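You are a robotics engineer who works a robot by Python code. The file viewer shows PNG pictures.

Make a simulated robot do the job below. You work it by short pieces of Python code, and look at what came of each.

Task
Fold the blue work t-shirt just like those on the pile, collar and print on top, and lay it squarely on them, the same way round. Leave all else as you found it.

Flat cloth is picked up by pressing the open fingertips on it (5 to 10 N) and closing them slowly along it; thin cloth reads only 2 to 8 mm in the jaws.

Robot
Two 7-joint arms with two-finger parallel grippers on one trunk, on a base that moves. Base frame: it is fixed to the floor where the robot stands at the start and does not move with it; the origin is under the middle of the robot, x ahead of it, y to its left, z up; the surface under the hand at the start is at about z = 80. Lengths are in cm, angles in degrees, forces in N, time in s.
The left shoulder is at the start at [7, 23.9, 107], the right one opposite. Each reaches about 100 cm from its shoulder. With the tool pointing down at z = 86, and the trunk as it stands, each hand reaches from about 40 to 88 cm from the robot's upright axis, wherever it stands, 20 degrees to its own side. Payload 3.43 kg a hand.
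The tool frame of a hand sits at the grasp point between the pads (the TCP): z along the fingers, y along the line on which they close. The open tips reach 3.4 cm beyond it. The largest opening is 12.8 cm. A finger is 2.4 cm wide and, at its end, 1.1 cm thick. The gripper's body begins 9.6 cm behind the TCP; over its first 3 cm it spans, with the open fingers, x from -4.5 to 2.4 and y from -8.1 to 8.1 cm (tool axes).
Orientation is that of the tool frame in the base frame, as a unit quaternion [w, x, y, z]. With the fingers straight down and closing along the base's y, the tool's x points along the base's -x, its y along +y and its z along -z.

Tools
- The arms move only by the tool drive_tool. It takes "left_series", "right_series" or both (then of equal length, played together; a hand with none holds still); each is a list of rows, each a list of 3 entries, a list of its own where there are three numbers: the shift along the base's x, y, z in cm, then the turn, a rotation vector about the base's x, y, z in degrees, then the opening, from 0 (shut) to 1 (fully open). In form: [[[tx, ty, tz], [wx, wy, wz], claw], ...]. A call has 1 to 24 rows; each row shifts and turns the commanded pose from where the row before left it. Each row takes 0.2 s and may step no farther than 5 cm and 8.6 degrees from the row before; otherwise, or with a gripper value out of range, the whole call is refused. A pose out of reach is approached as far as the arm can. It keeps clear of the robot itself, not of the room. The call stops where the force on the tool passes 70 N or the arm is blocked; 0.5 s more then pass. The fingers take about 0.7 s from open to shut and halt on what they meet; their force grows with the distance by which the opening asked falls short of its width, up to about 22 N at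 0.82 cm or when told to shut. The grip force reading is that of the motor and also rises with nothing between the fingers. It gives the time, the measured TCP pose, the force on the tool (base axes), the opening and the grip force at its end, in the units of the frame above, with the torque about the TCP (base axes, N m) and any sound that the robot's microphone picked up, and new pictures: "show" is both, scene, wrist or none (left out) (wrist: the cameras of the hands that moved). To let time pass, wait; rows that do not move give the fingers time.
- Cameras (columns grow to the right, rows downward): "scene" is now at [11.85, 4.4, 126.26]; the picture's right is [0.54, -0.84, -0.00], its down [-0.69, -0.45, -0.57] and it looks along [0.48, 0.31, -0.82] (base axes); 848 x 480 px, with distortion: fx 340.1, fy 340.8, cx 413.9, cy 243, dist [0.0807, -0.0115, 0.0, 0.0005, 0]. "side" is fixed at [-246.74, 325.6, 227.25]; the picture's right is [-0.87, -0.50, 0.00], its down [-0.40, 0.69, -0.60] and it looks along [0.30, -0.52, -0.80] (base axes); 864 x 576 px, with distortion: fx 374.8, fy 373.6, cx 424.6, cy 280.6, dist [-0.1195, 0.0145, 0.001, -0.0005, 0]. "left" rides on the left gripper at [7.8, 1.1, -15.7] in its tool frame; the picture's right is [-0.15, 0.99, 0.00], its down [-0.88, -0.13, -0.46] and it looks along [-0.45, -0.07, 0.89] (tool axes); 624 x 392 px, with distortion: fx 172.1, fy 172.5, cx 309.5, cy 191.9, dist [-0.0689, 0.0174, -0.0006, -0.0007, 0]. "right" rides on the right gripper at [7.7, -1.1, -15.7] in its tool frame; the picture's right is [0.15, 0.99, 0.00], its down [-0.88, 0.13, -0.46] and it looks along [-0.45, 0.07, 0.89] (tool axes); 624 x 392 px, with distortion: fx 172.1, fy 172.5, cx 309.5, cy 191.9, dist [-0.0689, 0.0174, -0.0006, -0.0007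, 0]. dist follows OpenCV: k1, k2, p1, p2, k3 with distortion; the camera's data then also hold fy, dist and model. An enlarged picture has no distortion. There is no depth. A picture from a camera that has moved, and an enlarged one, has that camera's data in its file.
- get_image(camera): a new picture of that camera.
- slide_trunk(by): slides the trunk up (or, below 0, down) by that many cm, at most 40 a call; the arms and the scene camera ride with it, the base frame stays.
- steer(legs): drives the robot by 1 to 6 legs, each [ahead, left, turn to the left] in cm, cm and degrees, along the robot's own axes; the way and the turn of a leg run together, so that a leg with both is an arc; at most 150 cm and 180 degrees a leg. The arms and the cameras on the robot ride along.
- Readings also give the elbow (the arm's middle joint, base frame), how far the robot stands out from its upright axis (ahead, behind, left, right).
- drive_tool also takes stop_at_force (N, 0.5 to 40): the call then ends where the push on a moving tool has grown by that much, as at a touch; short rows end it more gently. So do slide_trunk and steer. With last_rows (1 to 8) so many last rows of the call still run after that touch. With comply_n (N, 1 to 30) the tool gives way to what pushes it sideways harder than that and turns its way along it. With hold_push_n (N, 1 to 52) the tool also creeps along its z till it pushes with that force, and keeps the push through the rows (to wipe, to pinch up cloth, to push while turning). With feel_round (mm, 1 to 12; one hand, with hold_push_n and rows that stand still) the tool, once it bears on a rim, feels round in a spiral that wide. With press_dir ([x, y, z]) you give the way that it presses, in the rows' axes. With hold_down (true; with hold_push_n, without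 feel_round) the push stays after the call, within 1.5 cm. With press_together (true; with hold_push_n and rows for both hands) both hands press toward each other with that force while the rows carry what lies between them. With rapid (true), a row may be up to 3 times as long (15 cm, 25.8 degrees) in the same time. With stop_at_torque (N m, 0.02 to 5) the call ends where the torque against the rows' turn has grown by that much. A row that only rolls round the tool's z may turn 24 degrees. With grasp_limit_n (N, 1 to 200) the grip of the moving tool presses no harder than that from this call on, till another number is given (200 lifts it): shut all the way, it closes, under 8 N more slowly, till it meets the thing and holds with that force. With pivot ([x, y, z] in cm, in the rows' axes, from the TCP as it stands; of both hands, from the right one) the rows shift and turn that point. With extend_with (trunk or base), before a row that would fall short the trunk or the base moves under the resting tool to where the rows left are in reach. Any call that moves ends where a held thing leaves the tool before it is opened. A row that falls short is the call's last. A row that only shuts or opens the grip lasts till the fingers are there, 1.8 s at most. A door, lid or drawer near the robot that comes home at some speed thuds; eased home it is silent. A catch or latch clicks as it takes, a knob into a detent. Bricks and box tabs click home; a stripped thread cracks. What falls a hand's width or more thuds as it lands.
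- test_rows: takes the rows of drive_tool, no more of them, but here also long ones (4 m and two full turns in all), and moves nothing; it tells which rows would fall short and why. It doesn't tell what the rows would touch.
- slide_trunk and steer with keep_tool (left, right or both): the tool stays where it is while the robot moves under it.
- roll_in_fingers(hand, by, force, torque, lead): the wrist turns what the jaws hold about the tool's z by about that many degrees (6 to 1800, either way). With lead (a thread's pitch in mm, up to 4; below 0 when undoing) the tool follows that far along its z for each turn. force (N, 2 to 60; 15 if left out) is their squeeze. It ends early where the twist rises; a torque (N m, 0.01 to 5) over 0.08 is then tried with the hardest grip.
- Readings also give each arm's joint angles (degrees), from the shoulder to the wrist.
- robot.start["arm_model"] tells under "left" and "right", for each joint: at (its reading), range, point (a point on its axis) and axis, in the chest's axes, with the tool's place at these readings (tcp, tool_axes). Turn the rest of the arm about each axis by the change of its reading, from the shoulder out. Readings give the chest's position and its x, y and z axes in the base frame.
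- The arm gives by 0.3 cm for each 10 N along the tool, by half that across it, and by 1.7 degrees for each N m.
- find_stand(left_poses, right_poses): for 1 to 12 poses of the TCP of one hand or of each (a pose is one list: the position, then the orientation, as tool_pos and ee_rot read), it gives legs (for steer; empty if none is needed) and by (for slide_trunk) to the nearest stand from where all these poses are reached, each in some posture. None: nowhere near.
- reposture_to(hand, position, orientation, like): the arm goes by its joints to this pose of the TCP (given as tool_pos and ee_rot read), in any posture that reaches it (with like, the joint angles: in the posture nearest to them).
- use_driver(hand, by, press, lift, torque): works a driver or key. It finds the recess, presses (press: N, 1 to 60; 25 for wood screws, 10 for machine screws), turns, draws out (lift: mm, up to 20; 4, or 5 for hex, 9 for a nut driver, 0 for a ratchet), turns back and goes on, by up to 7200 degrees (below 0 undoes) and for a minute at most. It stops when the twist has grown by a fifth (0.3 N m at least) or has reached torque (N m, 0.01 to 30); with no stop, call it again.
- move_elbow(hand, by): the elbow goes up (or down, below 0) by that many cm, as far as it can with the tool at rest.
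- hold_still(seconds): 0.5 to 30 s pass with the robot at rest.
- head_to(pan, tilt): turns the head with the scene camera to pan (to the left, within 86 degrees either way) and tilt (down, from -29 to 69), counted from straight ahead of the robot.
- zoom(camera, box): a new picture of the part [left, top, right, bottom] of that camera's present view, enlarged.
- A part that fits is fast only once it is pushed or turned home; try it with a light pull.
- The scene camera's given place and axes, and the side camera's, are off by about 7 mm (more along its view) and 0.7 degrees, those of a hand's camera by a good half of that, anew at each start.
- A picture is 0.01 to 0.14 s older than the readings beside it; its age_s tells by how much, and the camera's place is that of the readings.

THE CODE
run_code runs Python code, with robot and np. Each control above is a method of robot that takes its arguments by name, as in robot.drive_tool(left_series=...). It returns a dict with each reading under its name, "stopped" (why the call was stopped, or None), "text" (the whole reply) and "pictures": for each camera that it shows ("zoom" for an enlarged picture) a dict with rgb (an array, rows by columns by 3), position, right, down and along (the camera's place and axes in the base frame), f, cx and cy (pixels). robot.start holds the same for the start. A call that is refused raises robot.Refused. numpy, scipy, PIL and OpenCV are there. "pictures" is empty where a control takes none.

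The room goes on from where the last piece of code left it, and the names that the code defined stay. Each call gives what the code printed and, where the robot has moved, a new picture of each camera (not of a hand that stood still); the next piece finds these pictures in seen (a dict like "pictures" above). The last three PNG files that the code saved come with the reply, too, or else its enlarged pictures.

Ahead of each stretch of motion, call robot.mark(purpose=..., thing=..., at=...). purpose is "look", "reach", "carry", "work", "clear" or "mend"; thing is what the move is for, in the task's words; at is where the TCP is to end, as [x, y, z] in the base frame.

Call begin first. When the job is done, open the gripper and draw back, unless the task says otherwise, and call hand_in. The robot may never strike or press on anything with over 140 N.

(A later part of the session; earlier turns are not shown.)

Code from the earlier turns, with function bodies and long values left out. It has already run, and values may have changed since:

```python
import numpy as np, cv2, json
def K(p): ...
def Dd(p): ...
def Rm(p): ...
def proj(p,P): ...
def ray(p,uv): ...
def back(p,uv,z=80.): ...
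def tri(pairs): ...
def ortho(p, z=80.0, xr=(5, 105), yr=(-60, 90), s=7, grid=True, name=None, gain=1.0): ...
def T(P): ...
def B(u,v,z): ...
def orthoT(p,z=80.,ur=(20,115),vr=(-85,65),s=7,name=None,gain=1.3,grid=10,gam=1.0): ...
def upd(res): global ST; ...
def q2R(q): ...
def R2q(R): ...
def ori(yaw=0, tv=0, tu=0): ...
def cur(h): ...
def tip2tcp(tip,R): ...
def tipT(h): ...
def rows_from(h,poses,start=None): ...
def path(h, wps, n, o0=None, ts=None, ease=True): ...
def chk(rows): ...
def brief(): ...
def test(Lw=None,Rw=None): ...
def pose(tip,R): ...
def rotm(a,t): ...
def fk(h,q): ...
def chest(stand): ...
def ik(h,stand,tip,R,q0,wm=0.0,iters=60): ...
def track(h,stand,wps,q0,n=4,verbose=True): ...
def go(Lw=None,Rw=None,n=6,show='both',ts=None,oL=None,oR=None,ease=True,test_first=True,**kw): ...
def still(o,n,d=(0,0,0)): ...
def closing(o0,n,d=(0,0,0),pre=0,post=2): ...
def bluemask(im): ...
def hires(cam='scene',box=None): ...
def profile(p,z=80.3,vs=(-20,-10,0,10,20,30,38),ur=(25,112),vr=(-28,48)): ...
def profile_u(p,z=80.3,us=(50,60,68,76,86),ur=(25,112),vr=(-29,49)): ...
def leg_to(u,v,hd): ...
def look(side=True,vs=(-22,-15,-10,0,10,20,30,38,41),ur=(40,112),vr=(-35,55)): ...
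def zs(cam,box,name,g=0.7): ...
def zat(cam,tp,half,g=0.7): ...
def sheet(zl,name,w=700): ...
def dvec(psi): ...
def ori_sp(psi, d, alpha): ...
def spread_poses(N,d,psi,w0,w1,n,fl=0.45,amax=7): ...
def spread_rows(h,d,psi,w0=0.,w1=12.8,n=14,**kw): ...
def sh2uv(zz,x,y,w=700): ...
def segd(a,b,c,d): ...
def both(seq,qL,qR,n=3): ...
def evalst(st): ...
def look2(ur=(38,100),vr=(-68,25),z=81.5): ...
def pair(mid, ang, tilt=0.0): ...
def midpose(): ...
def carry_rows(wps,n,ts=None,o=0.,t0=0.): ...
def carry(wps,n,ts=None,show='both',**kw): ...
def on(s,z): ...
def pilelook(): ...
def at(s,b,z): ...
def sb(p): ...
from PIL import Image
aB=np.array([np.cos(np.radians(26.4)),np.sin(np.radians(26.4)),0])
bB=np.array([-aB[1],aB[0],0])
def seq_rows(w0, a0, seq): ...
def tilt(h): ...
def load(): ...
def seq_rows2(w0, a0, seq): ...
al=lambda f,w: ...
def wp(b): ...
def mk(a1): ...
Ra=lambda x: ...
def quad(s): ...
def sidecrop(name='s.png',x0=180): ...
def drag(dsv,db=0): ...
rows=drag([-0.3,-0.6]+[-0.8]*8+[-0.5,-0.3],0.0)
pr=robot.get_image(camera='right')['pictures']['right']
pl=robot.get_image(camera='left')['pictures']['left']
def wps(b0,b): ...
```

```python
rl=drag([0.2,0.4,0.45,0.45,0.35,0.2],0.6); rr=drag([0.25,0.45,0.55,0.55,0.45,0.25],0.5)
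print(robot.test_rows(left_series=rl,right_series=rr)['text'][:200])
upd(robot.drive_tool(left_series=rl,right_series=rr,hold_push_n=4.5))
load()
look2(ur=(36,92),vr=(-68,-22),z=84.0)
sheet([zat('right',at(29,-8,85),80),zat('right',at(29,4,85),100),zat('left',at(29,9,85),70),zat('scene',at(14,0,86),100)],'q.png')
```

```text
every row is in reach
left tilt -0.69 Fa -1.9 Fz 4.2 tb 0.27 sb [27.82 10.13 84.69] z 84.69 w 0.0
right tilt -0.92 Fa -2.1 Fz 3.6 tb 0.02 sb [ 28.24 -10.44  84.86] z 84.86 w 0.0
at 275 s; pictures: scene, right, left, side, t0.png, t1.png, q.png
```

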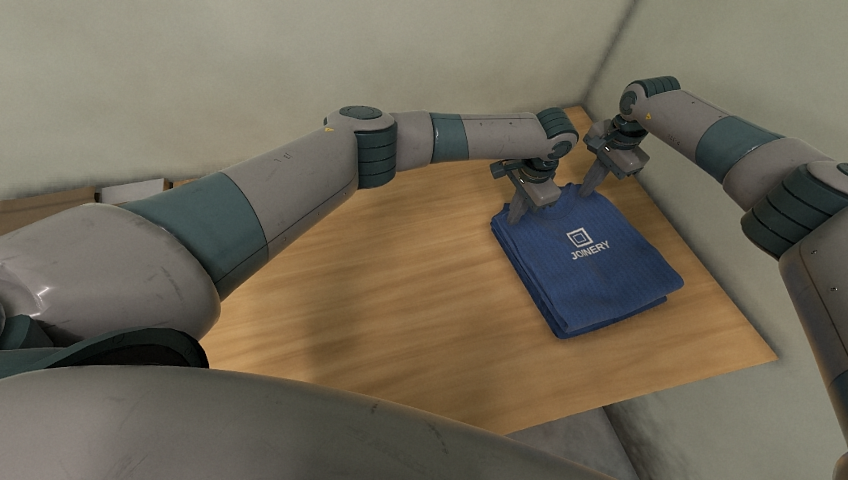

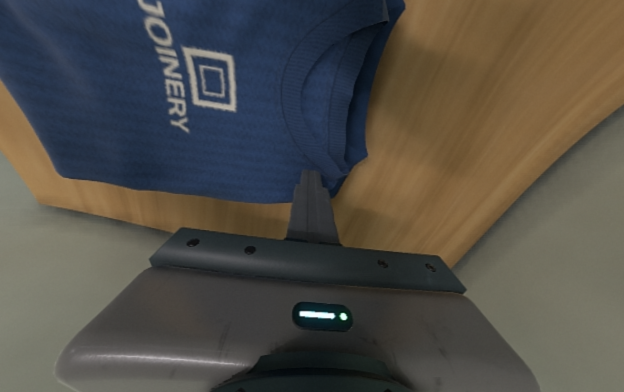

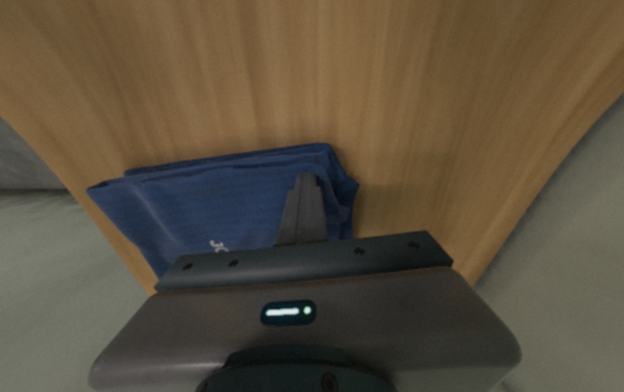

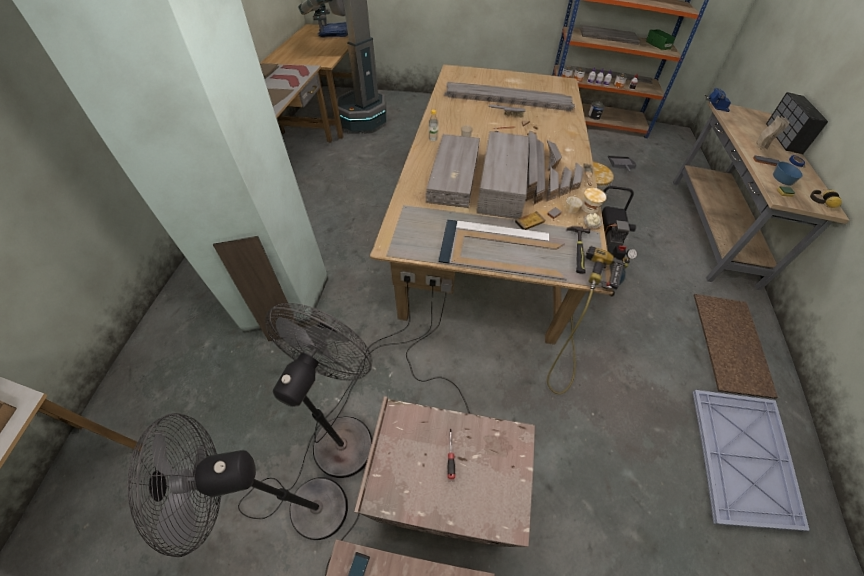

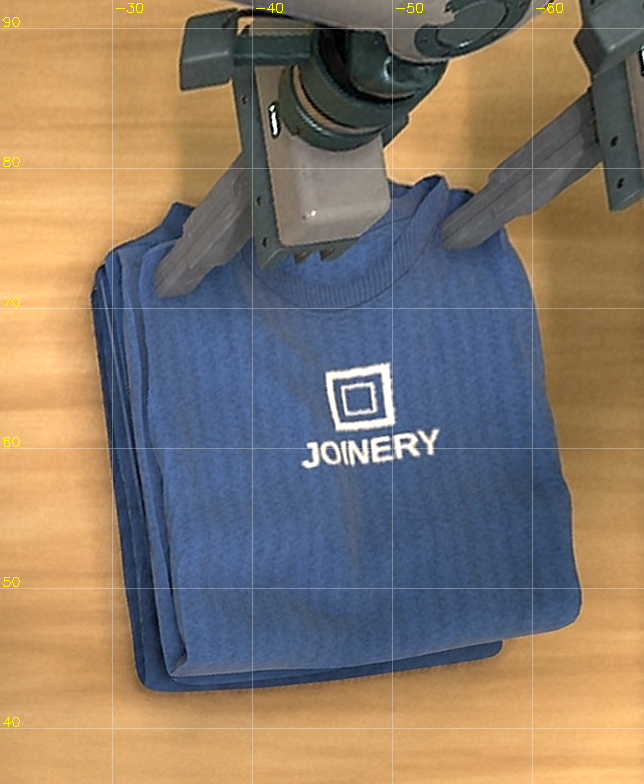

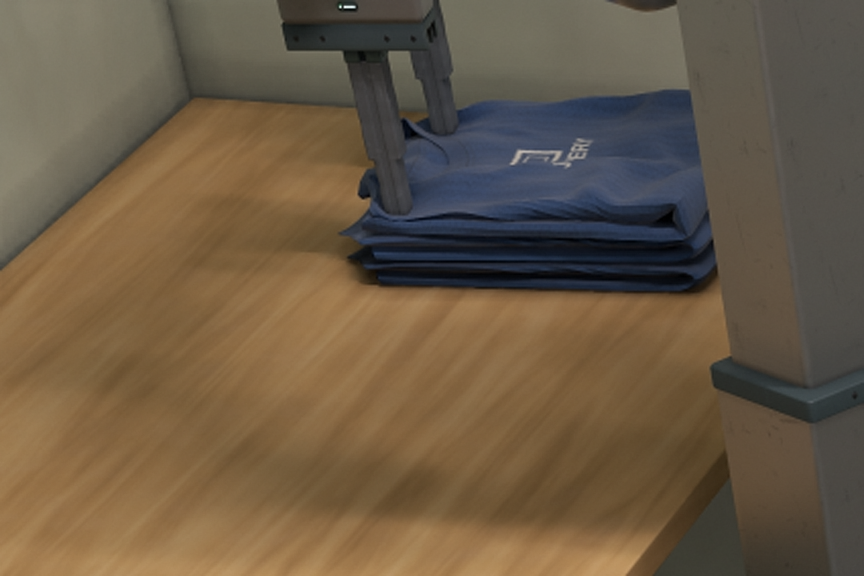

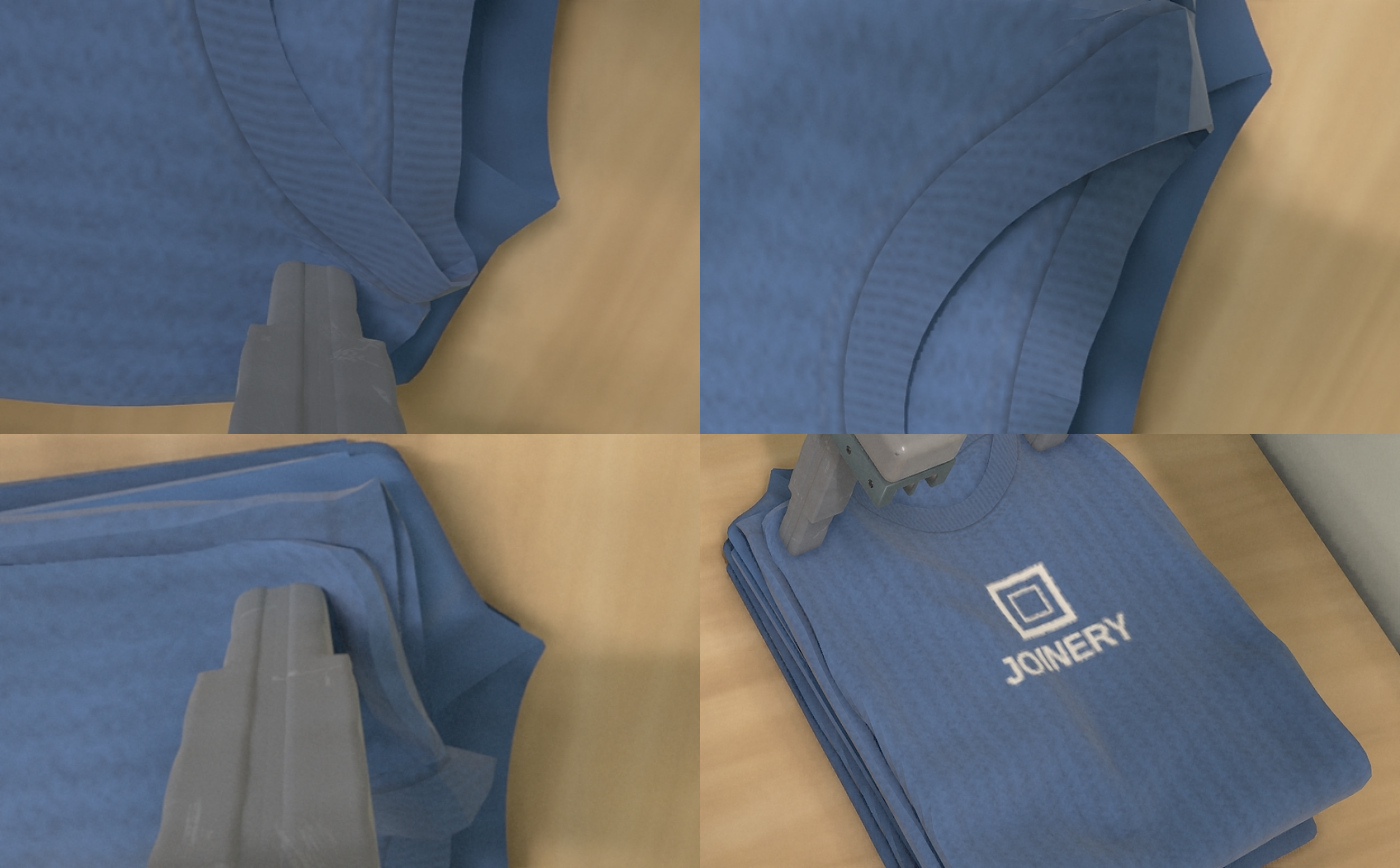

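```python
robot.mark(purpose='clear',thing='blue work t-shirt on the pile',at=list(B(*at(23,28,105.4))))
Lw=[(at(27.8,10.1,88.5),Ra(0),0),(at(27,14,95),Ra(0),6),(at(23,28,102),Ra(0),12.8)]
Rw=[(at(28.2,-10.4,88.5),Ra(0),0),(at(27.5,-10.2,95),Ra(0),6),(at(24,-8.5,103),Ra(0),12.8)]
go(Lw,Rw,11)
look2(ur=(36,92),vr=(-68,-22),z=84.0)
sheet([zat('right',at(16,0,85),150),zat('left',at(16,6,85),110),zat('right',at(29,-7,85),55),zat('scene',at(15,0,86),105)],'q.png')
```

```text
left tip [ 64.3  -17.54 101.84] F [0.8, 0.5, -0.7] w 12.76 gf 0.1 elb [ 78.73  12.7  124.5 ] q [72.9, 18.9, -81.3, 114.1, 76.0, -99.6, 39.9]
right tip [ 70.24 -53.48 102.92] F [-0.4, 0.4, 0.1] w 12.76 gf 0.1 elb [ 36.08 -56.27 130.6 ] q [80.6, 35.5, -82.4, 76.1, -98.1, 90.0, -87.4]
stopped None t 277.3 base [17.68, 11.72, -11.2] chest [18.71, 11.24, 136.18]
at 277 s; pictures: scene, right, left, side, t0.png, t1.png, q.png
```

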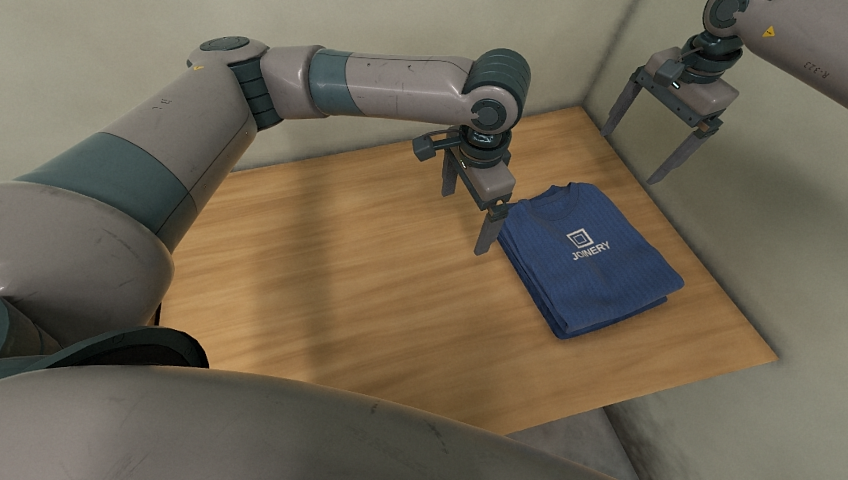

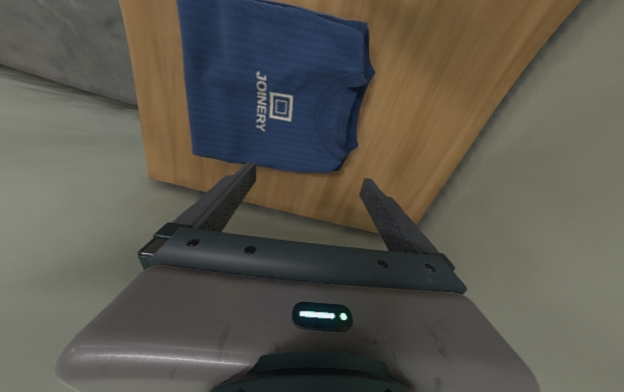

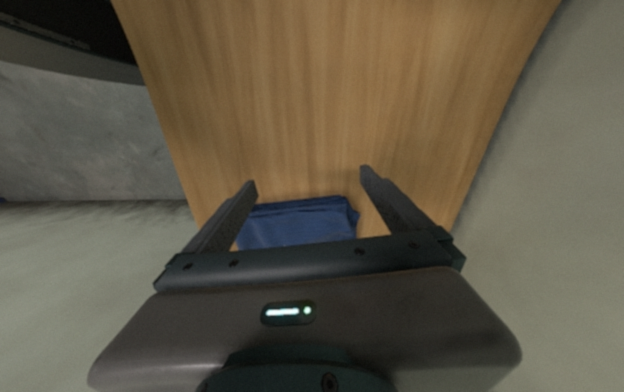

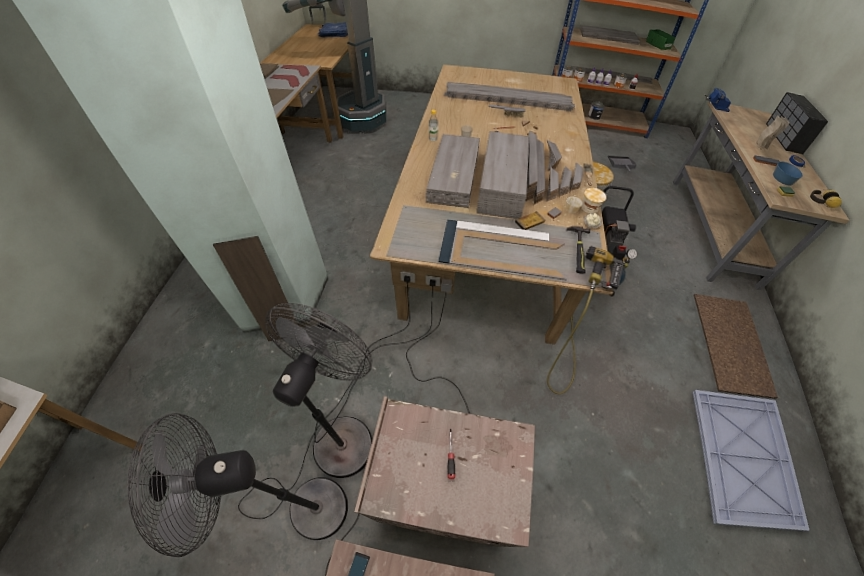

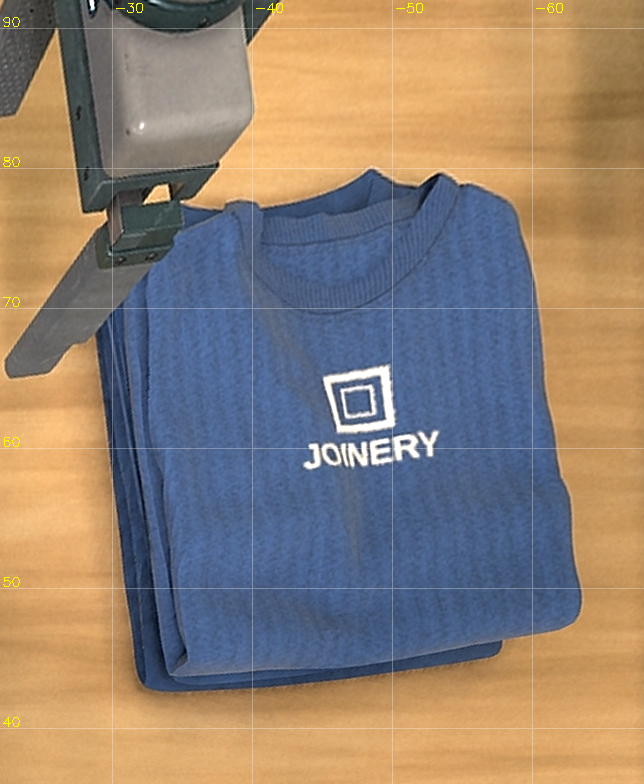

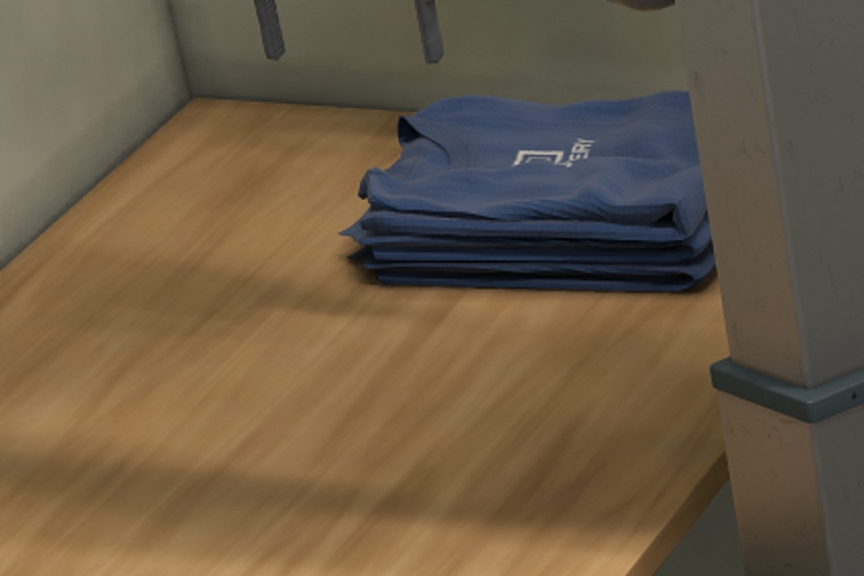

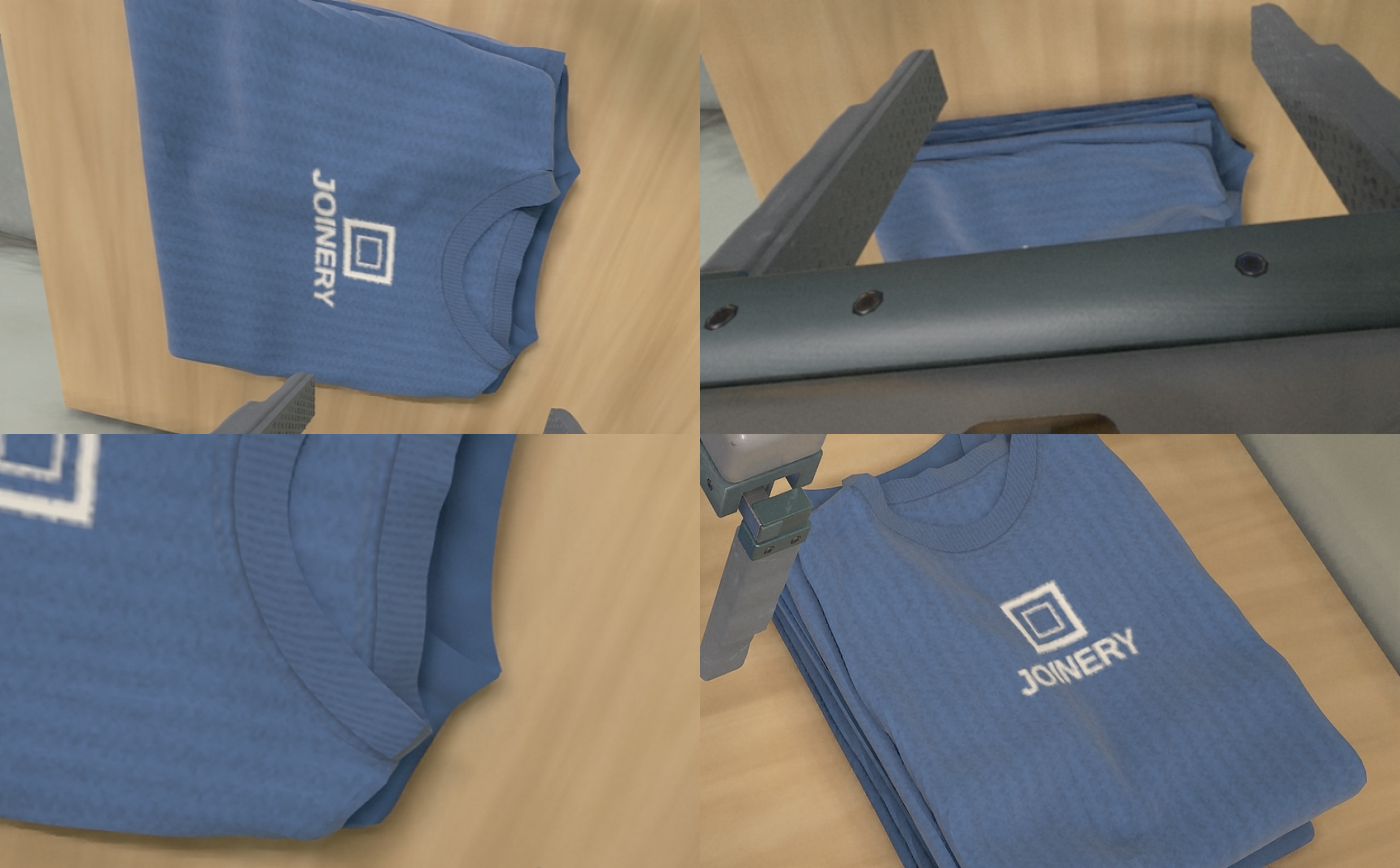

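```python
ps=robot.get_image(camera='scene')['pictures']['scene']; pr=robot.get_image(camera='right')['pictures']['right']
from PIL import ImageDraw
import cv2
def ortho_sb(pic,zz,srng=(-5,39),brng=(-19,19),k=16):
    S,Bb=np.meshgrid(np.arange(srng[1],srng[0],-1/k),np.arange(brng[1],brng[0],-1/k),indexing='ij')
    P0=np.array(B(*at(0,0,zz))); P=P0+S[...,None]*aB+Bb[...,None]*bB
    uv=np.array(proj(pic,P.reshape(-1,3))).reshape(S.shape+(2,)).astype(np.float32)
    im=Image.fromarray(cv2.remap(pic['rgb'],uv[...,0],uv[...,1],cv2.INTER_CUBIC)); dr=ImageDraw.Draw(im)
    f=lambda s,b:((brng[1]-b)*k,(srng[1]-s)*k)
    dr.line([f(0,13.5),f(31.3,13.5),f(34.5,8),f(34.5,-8),f(31.3,-13.5),f(0,-13.5),f(0,13.5)],fill=(255,255,0))
    return np.array(im)
zr=zat('right',at(16,2,85),175); zs=zat('scene',at(15,0,86),125)
Image.fromarray(np.hstack([ortho_sb(zr,86),ortho_sb(zs,86)])).save('m.png')
s0=robot.start['pictures']['side']['rgb']; s1=robot.get_image(camera='side')['pictures']['side']['rgb']
df=np.abs(cv2.GaussianBlur(s0,(0,0),1.2).astype(int)-cv2.GaussianBlur(s1,(0,0),1.2).astype(int)).max(2)
ys,xs=np.nonzero(df>25); print('changed px box',xs.min(),xs.max(),ys.min(),ys.max())
Image.fromarray(np.hstack([s0[0:160,230:440],s1[0:160,230:440]])).resize((1260,480),Image.BICUBIC).save('d.png')
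```

```text
changed px box 269 405 0 133
at 277 s; pictures: m.png, d.png
```

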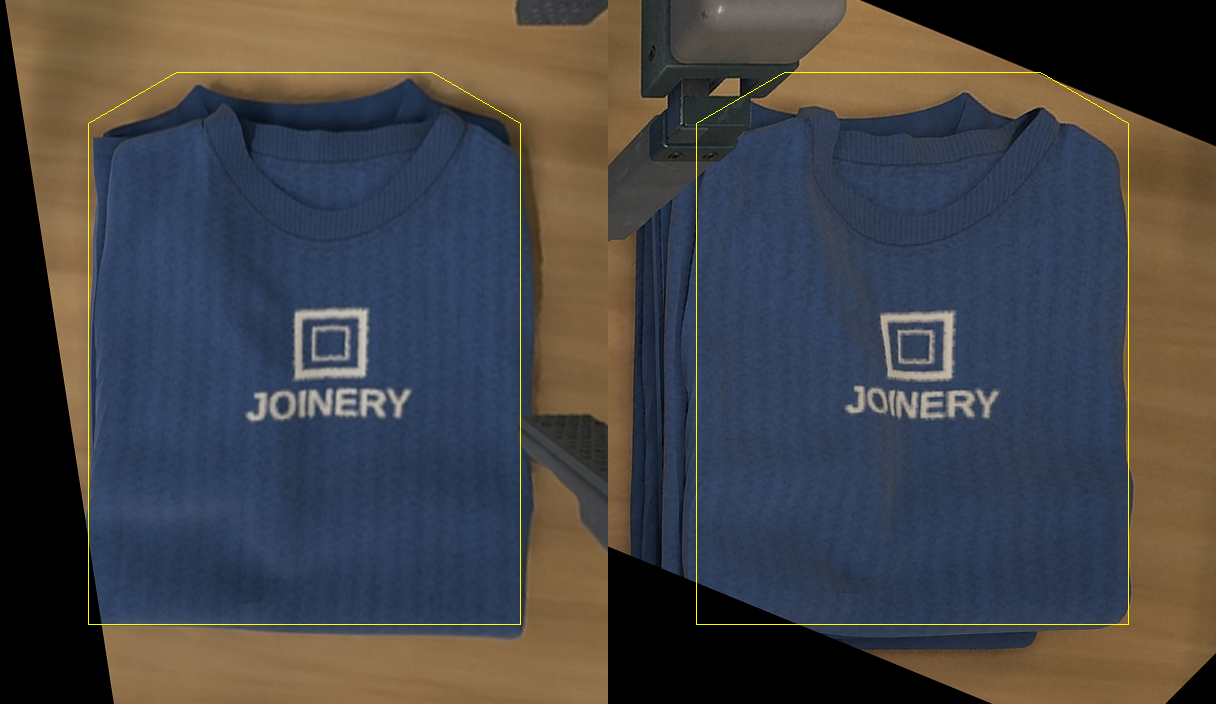

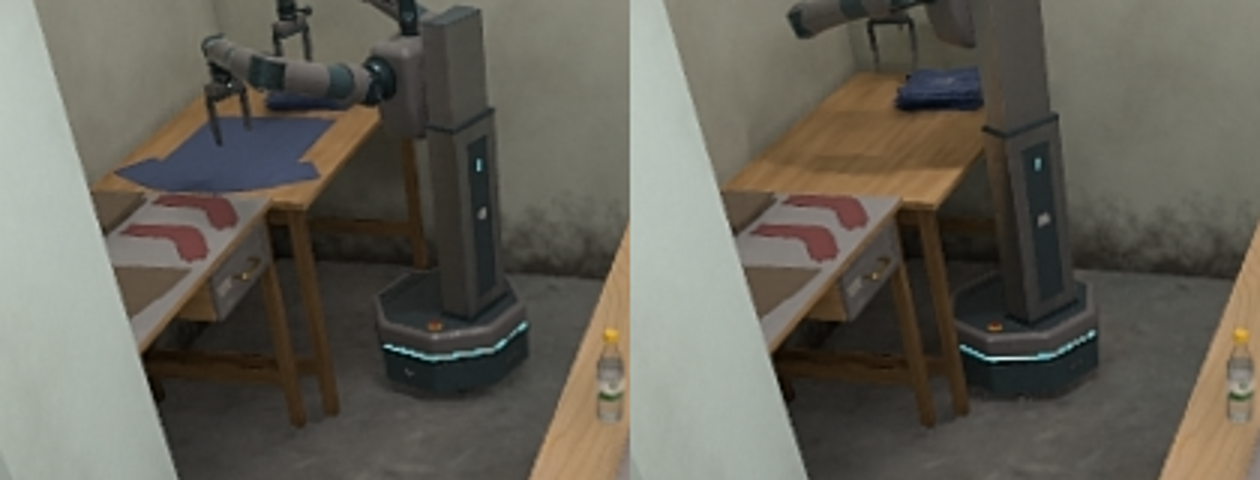

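Request:
hand_in()

```text
Handed in.
```

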